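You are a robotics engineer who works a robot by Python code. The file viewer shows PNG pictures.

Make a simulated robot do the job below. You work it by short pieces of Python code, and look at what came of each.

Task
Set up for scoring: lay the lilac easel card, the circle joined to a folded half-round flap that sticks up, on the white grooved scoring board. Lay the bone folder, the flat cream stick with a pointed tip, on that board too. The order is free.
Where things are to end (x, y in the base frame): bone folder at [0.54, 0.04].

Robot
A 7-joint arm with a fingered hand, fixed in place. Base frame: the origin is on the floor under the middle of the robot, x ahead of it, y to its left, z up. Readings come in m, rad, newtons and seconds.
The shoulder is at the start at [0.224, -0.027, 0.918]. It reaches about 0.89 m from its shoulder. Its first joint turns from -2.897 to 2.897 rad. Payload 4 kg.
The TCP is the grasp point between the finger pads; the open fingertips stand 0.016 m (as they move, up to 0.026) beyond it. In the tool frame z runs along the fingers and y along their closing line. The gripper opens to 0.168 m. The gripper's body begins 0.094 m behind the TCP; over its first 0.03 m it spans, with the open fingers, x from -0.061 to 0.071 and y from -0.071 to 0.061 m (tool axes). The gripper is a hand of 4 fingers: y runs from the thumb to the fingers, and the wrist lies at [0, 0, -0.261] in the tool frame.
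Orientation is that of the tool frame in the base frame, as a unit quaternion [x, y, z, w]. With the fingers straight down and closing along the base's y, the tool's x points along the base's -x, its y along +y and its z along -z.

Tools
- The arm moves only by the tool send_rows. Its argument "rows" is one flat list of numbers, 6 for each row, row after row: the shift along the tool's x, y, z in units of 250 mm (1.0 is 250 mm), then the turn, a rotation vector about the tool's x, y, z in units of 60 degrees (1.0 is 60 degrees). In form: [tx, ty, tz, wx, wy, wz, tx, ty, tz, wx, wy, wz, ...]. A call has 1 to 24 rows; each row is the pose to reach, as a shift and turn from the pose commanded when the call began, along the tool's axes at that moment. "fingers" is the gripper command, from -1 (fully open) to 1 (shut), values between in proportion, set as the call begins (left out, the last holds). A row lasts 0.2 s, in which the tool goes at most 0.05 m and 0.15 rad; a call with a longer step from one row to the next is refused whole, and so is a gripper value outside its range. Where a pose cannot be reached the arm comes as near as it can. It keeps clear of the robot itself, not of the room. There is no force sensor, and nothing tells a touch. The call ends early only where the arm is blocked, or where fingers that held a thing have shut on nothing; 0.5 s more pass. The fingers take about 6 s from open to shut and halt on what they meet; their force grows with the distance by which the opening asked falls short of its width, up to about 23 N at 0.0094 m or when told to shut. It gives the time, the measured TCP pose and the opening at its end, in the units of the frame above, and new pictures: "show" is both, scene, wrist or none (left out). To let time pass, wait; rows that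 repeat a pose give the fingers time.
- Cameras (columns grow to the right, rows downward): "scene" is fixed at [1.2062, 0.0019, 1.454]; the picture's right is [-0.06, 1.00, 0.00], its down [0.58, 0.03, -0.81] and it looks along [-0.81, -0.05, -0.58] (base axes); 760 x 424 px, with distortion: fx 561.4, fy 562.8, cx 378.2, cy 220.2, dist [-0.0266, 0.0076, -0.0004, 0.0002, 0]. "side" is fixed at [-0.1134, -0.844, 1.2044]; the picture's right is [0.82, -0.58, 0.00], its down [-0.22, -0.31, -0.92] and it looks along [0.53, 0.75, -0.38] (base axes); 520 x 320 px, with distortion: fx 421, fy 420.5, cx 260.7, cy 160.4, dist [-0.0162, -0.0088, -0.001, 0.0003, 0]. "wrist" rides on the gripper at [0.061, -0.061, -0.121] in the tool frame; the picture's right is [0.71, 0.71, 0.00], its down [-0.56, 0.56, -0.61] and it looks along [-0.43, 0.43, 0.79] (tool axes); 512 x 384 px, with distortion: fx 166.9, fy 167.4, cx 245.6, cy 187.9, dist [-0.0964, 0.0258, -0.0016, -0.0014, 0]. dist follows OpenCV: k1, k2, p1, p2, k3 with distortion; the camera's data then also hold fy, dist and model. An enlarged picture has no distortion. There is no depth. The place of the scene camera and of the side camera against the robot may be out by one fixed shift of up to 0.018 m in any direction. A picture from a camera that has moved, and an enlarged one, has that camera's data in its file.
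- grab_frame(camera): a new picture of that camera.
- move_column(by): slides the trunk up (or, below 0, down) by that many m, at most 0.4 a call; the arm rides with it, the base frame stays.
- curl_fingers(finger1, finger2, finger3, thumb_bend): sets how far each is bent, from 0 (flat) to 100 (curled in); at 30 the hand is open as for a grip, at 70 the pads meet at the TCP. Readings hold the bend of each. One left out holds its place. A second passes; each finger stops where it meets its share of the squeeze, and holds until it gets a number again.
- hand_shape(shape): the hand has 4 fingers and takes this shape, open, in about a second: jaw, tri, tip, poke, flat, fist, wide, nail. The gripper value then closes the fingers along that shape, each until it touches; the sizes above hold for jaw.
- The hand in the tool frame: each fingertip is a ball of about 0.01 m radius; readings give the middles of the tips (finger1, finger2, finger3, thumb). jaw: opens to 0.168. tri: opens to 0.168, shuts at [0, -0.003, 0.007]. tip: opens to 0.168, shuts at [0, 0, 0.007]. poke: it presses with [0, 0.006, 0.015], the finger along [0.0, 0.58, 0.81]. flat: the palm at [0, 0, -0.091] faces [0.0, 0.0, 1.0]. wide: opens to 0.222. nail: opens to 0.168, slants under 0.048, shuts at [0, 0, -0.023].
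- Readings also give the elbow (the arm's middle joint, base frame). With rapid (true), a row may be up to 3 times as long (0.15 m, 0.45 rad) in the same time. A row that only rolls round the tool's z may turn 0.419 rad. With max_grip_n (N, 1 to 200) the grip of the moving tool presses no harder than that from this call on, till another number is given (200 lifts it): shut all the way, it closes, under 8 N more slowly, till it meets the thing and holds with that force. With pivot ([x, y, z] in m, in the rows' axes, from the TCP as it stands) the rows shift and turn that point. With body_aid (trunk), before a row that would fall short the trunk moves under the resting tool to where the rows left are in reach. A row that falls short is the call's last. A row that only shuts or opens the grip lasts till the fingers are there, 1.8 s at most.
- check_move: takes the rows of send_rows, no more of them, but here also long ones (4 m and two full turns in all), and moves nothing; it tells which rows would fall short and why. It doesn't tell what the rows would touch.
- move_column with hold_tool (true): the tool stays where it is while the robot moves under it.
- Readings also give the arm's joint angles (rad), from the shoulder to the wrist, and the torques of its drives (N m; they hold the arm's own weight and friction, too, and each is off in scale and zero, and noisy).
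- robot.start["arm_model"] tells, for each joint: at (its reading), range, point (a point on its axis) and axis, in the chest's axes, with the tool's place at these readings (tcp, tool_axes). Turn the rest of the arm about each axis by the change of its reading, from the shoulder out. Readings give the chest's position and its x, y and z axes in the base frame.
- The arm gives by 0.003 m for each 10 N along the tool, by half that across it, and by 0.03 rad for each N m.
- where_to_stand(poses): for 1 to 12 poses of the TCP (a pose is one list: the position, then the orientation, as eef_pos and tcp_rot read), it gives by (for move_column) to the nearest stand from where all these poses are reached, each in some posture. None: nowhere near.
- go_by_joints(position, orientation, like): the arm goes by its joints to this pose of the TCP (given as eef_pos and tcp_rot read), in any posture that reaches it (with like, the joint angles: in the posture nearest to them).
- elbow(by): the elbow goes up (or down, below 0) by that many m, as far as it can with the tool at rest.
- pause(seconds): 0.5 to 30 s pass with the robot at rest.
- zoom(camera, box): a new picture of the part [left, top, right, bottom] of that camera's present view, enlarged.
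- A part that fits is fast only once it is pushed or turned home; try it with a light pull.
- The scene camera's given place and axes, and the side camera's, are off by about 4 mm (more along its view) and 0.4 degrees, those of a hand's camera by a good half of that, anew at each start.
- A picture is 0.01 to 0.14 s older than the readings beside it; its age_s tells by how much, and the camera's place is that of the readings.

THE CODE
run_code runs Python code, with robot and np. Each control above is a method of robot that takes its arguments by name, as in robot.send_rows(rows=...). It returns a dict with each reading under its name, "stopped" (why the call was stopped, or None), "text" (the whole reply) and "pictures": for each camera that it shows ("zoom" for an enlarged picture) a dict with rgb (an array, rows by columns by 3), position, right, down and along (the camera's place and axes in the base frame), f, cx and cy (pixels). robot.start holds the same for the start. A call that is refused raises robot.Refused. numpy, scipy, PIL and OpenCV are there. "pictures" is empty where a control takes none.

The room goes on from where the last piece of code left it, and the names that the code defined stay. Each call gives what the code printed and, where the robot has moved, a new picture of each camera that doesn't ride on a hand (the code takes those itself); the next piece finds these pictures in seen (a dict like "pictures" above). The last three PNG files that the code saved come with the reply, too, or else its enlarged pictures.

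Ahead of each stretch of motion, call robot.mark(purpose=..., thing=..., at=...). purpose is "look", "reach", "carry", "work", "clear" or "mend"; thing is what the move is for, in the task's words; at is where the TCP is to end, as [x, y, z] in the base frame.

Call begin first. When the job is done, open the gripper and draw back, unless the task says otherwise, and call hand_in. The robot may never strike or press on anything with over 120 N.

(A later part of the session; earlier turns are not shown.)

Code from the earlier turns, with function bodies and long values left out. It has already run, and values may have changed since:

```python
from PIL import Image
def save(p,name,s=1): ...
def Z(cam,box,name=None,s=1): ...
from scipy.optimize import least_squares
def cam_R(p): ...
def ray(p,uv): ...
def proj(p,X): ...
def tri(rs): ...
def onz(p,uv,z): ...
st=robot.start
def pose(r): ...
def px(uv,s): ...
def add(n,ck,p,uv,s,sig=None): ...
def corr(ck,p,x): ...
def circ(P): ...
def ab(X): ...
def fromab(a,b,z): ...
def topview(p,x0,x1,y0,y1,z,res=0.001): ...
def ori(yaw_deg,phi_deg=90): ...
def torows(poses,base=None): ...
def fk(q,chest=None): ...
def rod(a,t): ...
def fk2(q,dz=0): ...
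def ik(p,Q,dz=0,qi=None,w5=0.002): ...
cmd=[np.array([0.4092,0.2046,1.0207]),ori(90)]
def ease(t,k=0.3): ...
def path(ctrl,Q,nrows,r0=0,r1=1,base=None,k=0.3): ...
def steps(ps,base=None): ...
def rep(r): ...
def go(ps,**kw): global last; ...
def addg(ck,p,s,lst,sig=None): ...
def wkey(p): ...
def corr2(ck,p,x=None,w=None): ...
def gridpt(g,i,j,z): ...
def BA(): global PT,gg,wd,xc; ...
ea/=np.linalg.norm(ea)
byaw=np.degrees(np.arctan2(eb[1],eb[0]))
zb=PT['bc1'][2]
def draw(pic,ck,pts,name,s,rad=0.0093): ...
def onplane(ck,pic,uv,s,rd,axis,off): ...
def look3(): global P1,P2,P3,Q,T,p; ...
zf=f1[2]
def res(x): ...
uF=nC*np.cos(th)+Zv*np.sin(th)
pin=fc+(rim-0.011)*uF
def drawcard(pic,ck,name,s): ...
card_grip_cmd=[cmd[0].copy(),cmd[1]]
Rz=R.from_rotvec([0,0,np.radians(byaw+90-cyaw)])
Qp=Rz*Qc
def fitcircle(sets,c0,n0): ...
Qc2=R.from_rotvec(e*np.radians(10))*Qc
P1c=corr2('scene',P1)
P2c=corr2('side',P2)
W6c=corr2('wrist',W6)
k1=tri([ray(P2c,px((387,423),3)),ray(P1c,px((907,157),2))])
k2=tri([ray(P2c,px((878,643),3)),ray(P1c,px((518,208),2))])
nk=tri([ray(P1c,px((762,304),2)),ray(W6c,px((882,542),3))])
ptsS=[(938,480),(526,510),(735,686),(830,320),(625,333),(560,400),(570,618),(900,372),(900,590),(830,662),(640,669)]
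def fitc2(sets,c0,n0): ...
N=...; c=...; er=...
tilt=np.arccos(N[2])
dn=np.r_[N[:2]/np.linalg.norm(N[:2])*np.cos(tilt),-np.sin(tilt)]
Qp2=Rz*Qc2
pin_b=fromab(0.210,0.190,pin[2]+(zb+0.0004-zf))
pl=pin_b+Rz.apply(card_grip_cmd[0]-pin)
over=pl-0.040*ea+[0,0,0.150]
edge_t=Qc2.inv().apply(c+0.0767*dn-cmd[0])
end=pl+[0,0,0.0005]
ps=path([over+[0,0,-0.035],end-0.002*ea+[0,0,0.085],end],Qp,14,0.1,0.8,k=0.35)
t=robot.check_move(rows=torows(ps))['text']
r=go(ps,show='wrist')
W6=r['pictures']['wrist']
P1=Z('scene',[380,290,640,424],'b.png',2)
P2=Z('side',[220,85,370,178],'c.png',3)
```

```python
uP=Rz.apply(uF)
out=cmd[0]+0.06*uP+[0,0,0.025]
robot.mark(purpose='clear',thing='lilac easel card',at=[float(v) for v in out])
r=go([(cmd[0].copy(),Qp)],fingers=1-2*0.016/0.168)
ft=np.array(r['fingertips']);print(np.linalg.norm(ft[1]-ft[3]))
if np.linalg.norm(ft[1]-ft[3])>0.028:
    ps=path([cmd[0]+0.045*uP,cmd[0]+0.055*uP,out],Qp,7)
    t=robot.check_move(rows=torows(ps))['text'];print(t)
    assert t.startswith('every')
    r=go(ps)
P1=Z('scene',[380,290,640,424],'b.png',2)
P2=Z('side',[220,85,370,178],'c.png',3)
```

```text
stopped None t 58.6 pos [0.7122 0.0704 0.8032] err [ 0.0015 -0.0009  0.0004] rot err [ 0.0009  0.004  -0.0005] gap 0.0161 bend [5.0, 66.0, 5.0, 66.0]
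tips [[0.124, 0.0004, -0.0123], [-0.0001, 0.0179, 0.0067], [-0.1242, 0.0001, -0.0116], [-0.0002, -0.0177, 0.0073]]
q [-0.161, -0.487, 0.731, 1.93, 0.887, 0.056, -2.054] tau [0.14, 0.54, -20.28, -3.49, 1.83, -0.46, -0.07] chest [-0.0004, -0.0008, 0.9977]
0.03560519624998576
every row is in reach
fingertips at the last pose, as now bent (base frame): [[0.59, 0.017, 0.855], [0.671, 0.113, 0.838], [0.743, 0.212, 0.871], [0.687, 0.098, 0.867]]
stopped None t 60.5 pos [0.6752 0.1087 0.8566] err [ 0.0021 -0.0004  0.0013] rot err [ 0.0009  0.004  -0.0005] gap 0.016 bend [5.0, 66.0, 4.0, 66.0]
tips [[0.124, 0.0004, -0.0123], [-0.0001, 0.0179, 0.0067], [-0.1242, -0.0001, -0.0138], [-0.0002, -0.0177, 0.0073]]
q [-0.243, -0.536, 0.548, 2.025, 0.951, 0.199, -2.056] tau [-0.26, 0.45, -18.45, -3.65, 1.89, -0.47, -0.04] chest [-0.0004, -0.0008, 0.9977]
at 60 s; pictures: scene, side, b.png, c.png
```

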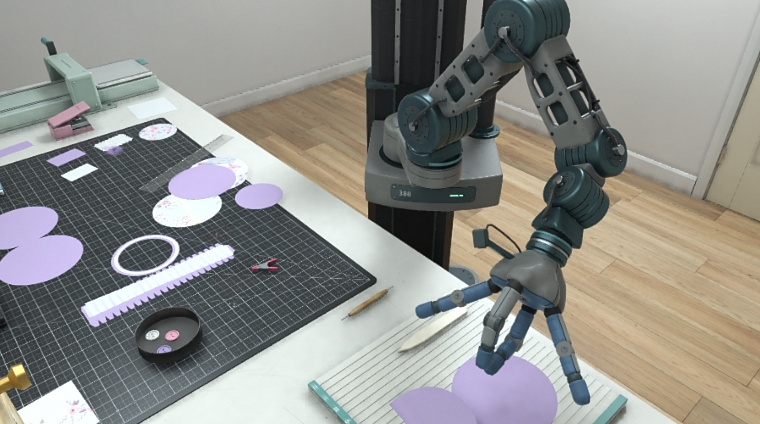

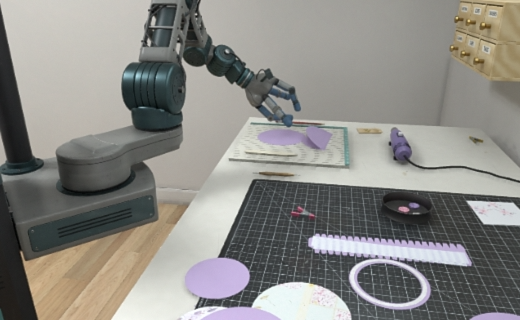

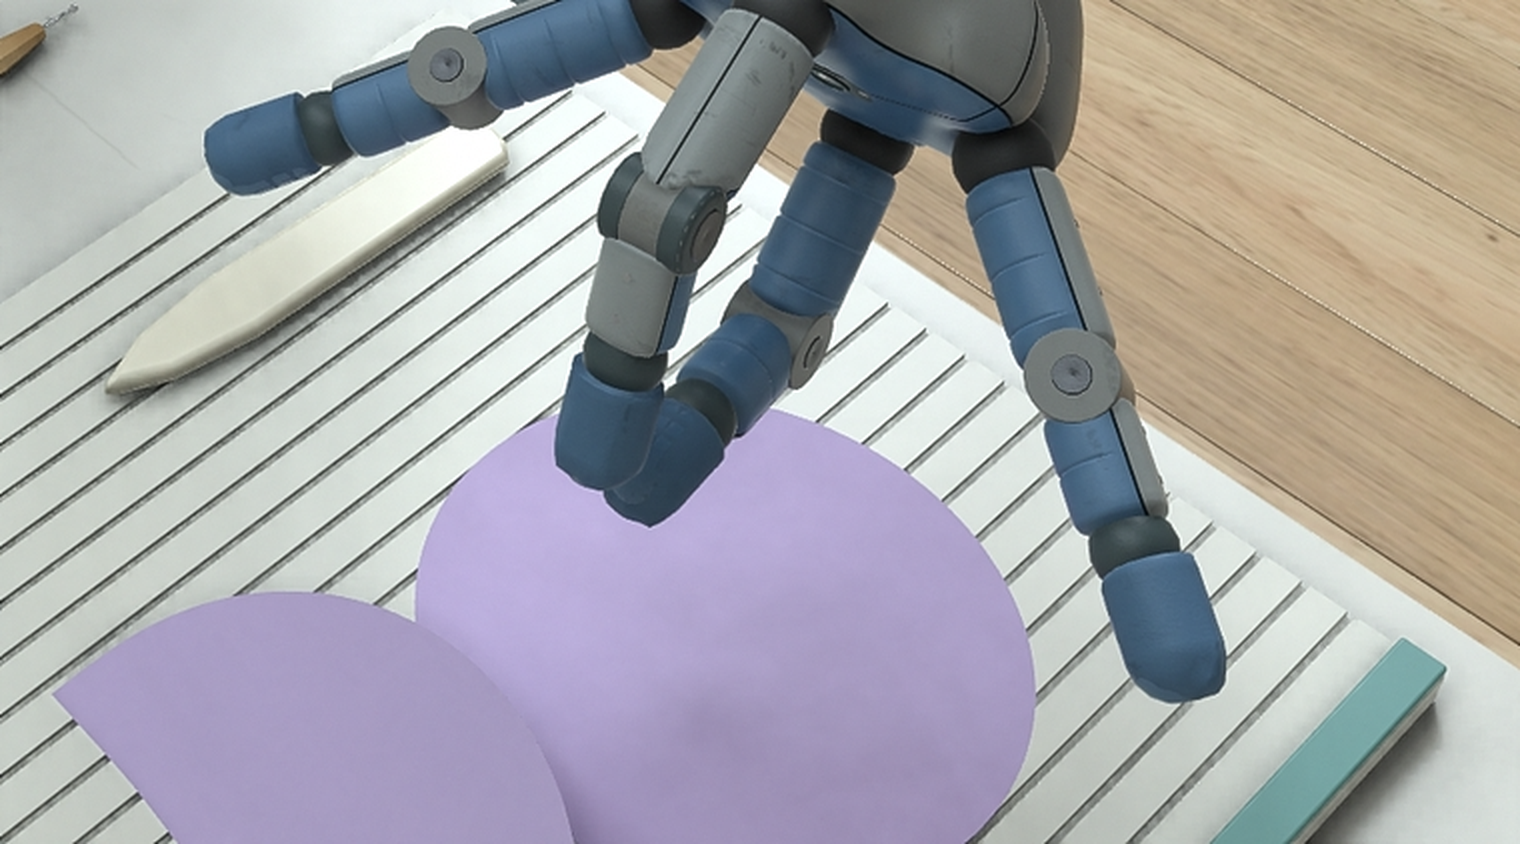

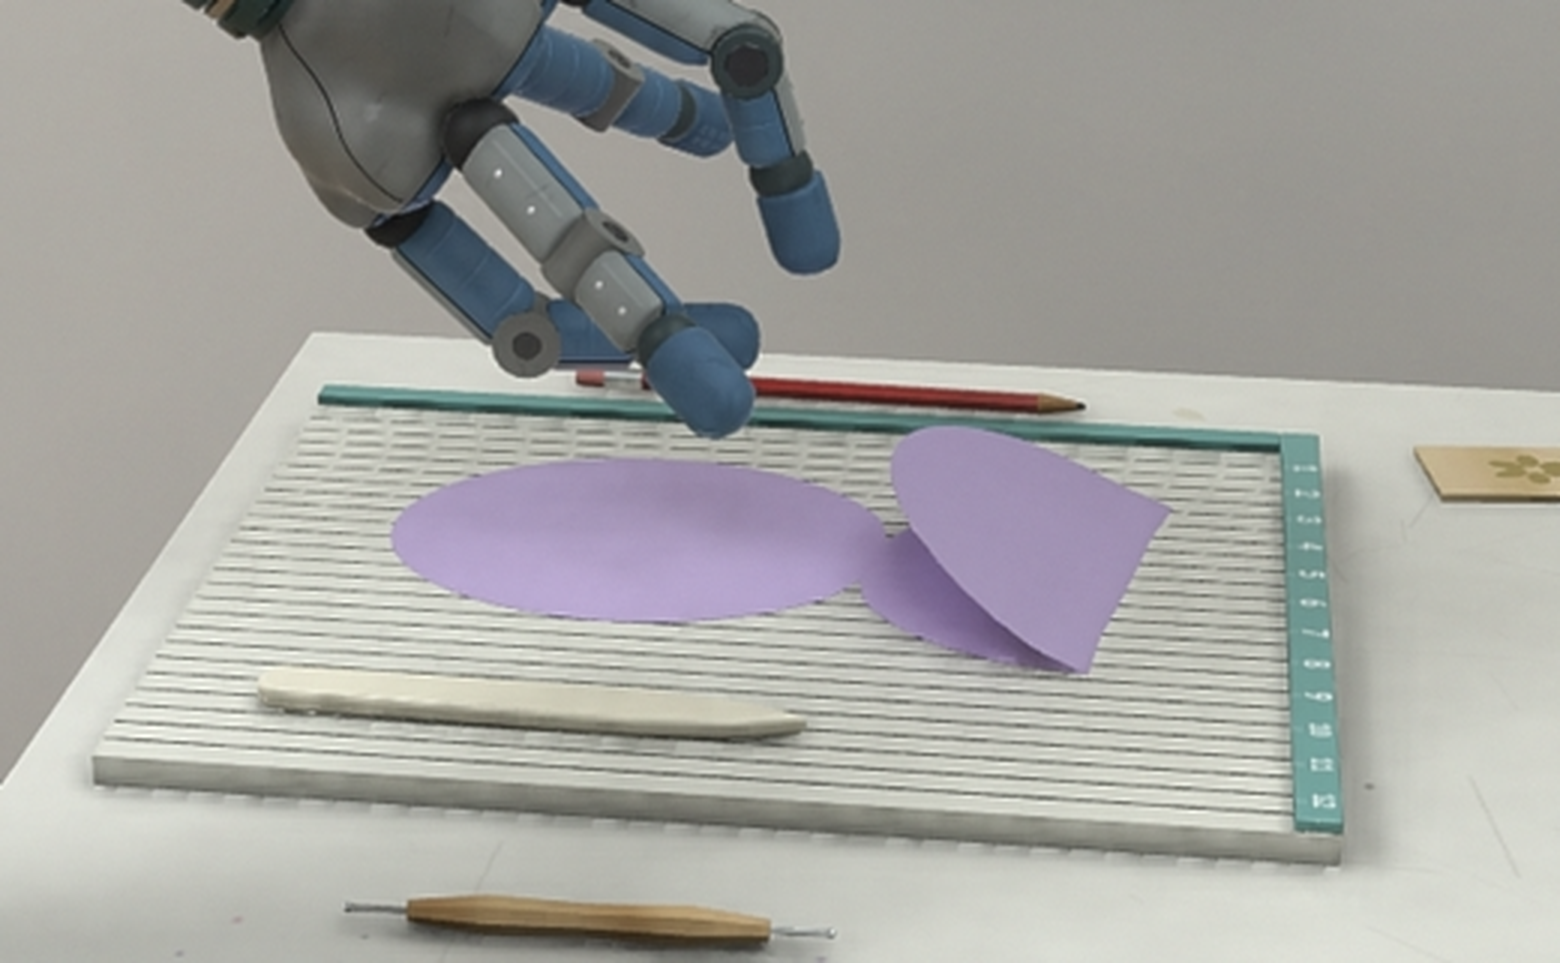

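```python
home=np.array([0.60,0.18,1.01])
ps=path([cmd[0]+[-0.015,0.015,0.07],home],ori(byaw+92,62),14)
t=robot.check_move(rows=torows(ps))['text'];print(t)
assert t.startswith('every')
robot.mark(purpose='clear',thing='lilac easel card',at=[float(v) for v in home])
r=go(ps,fingers=-1)
F5=Z('scene',[380,290,490,365],'a.png',2)
P2=Z('side',[220,100,370,178],'b.png',3)
cs=robot.grab_frame(camera='scene')['pictures']['scene']['rgb'];cd=robot.grab_frame(camera='side')['pictures']['side']['rgb']
d=np.abs(cs.astype(int)-st['pictures']['scene']['rgb']).max(2);d2=np.abs(cd.astype(int)-st['pictures']['side']['rgb']).max(2)
im=np.zeros((424,1280),np.uint8);im[:,:760]=np.clip(d*3,0,255);im[:320,760:]=np.clip(d2*3,0,255);Image.fromarray(im).save('c.png')
```

```text
every row is in reach
fingertips at the last pose, as now bent (base frame): [[0.513, 0.093, 1.022], [0.592, 0.189, 0.996], [0.682, 0.275, 1.022], [0.616, 0.167, 1.013]]
stopped None t 63.6 pos [0.6018 0.1797 1.0105] err [ 0.0018 -0.0003  0.0005] rot err [-0.0014 -0.0022 -0.0007] gap 0.1676 bend [5.0, 30.0, 4.0, 30.0]
tips [[0.124, 0.0004, -0.0123], [0.0004, 0.0939, 0.0068], [-0.1242, -0.0001, -0.0138], [0.0006, -0.0938, 0.0069]]
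q [-0.44, -0.332, 0.311, 1.4, 1.272, 1.056, -2.855] tau [-0.2, 1.02, -16.82, -5.34, 0.35, -0.55, -0.09] chest [-0.0005, -0.0007, 0.9977]
at 64 s; pictures: scene, side, a.png, b.png, c.png
```

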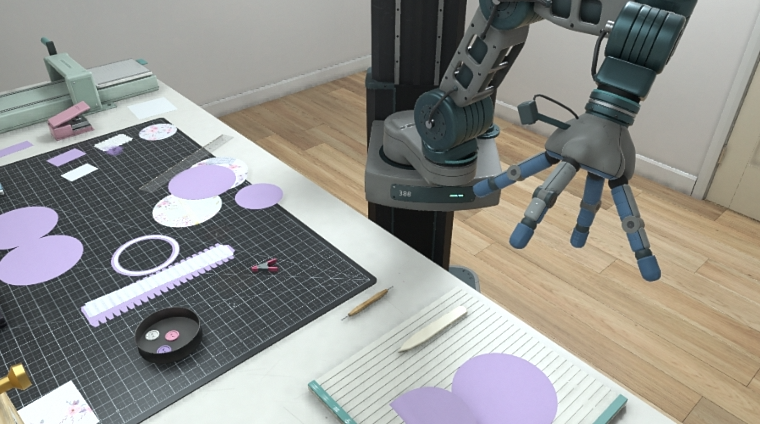

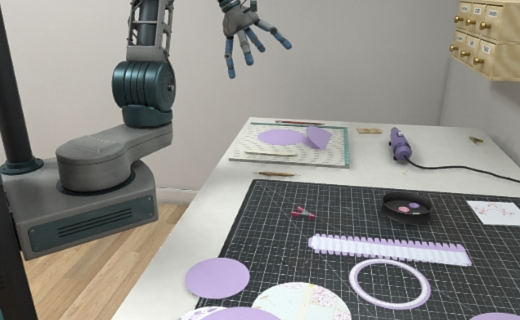

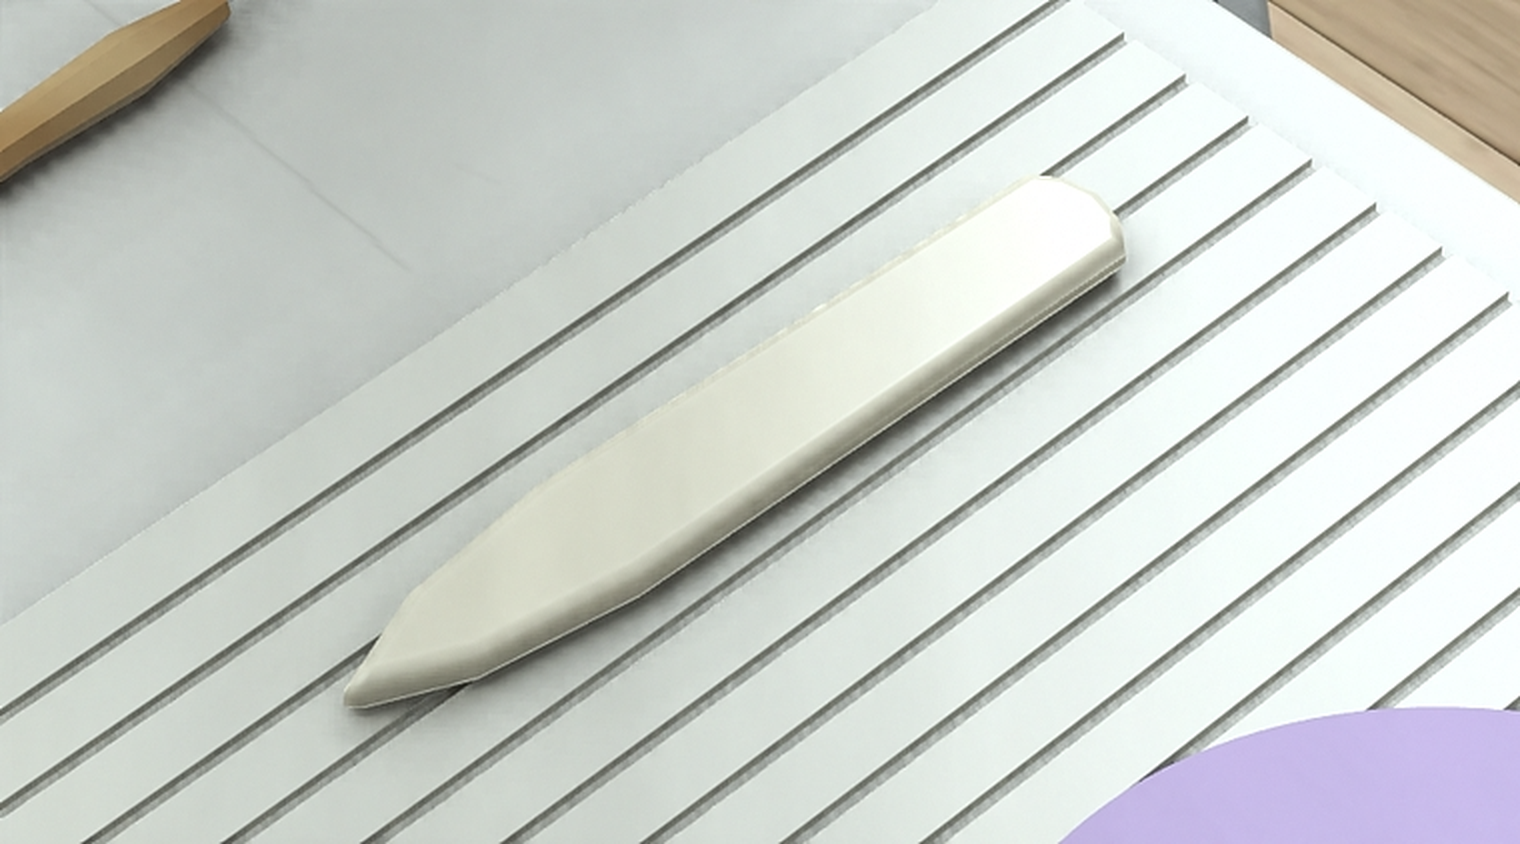

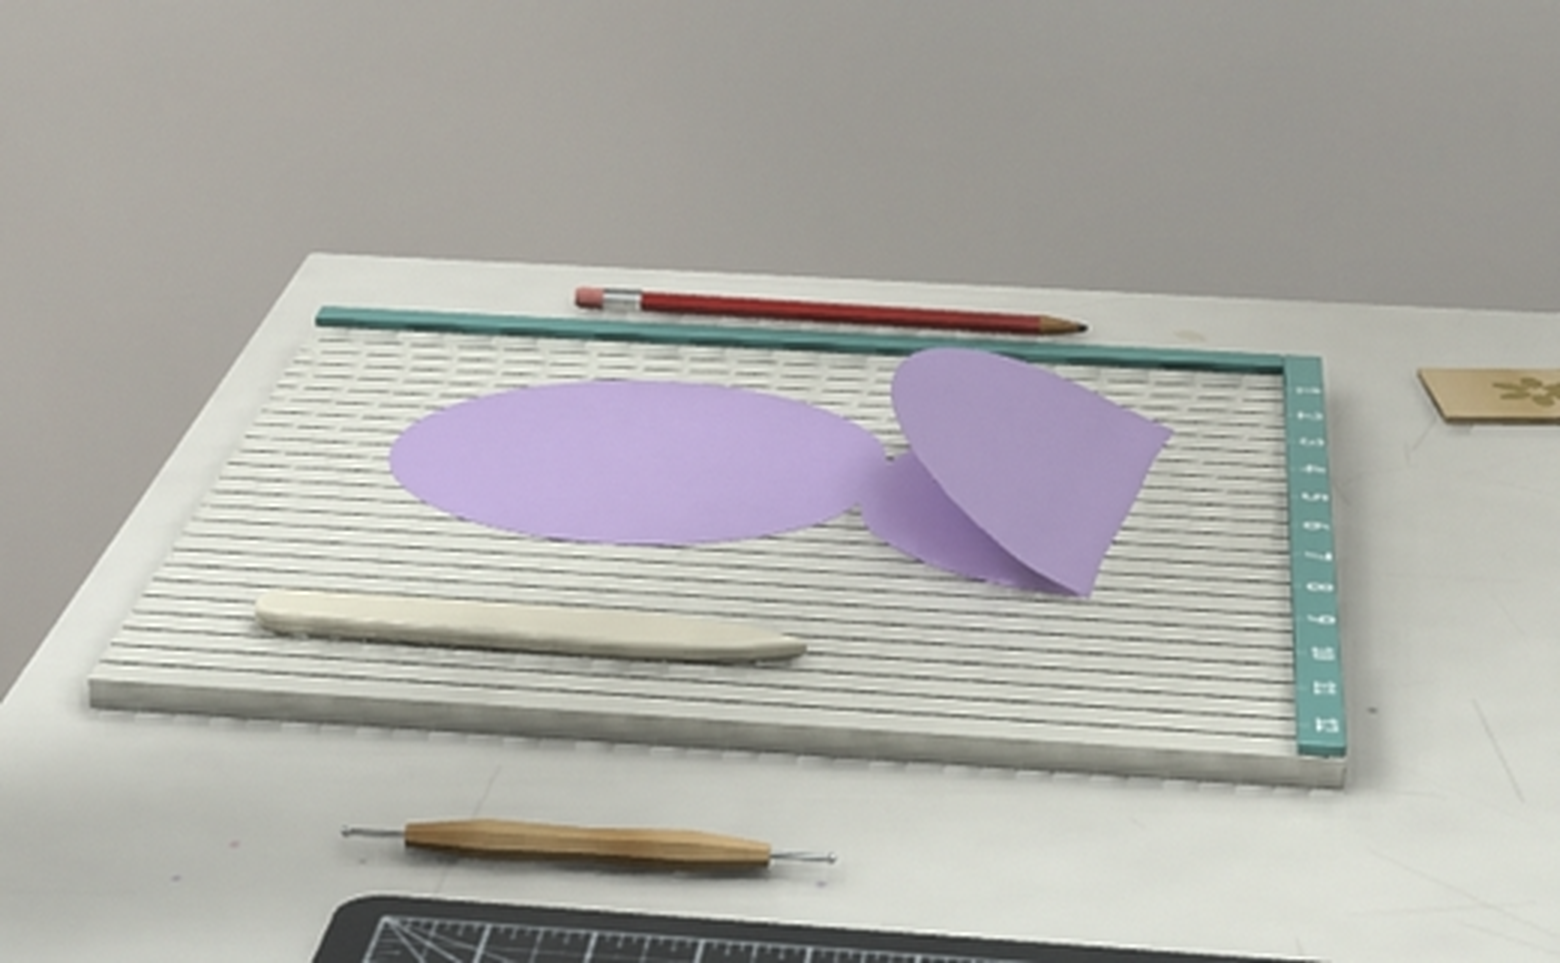

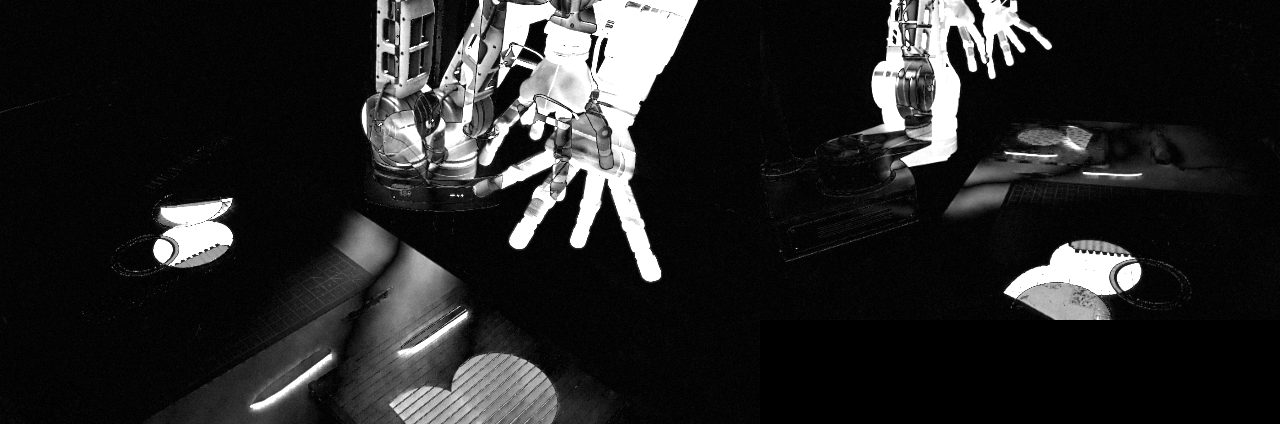

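Request:
hand_in()

```text
Handed in.
```

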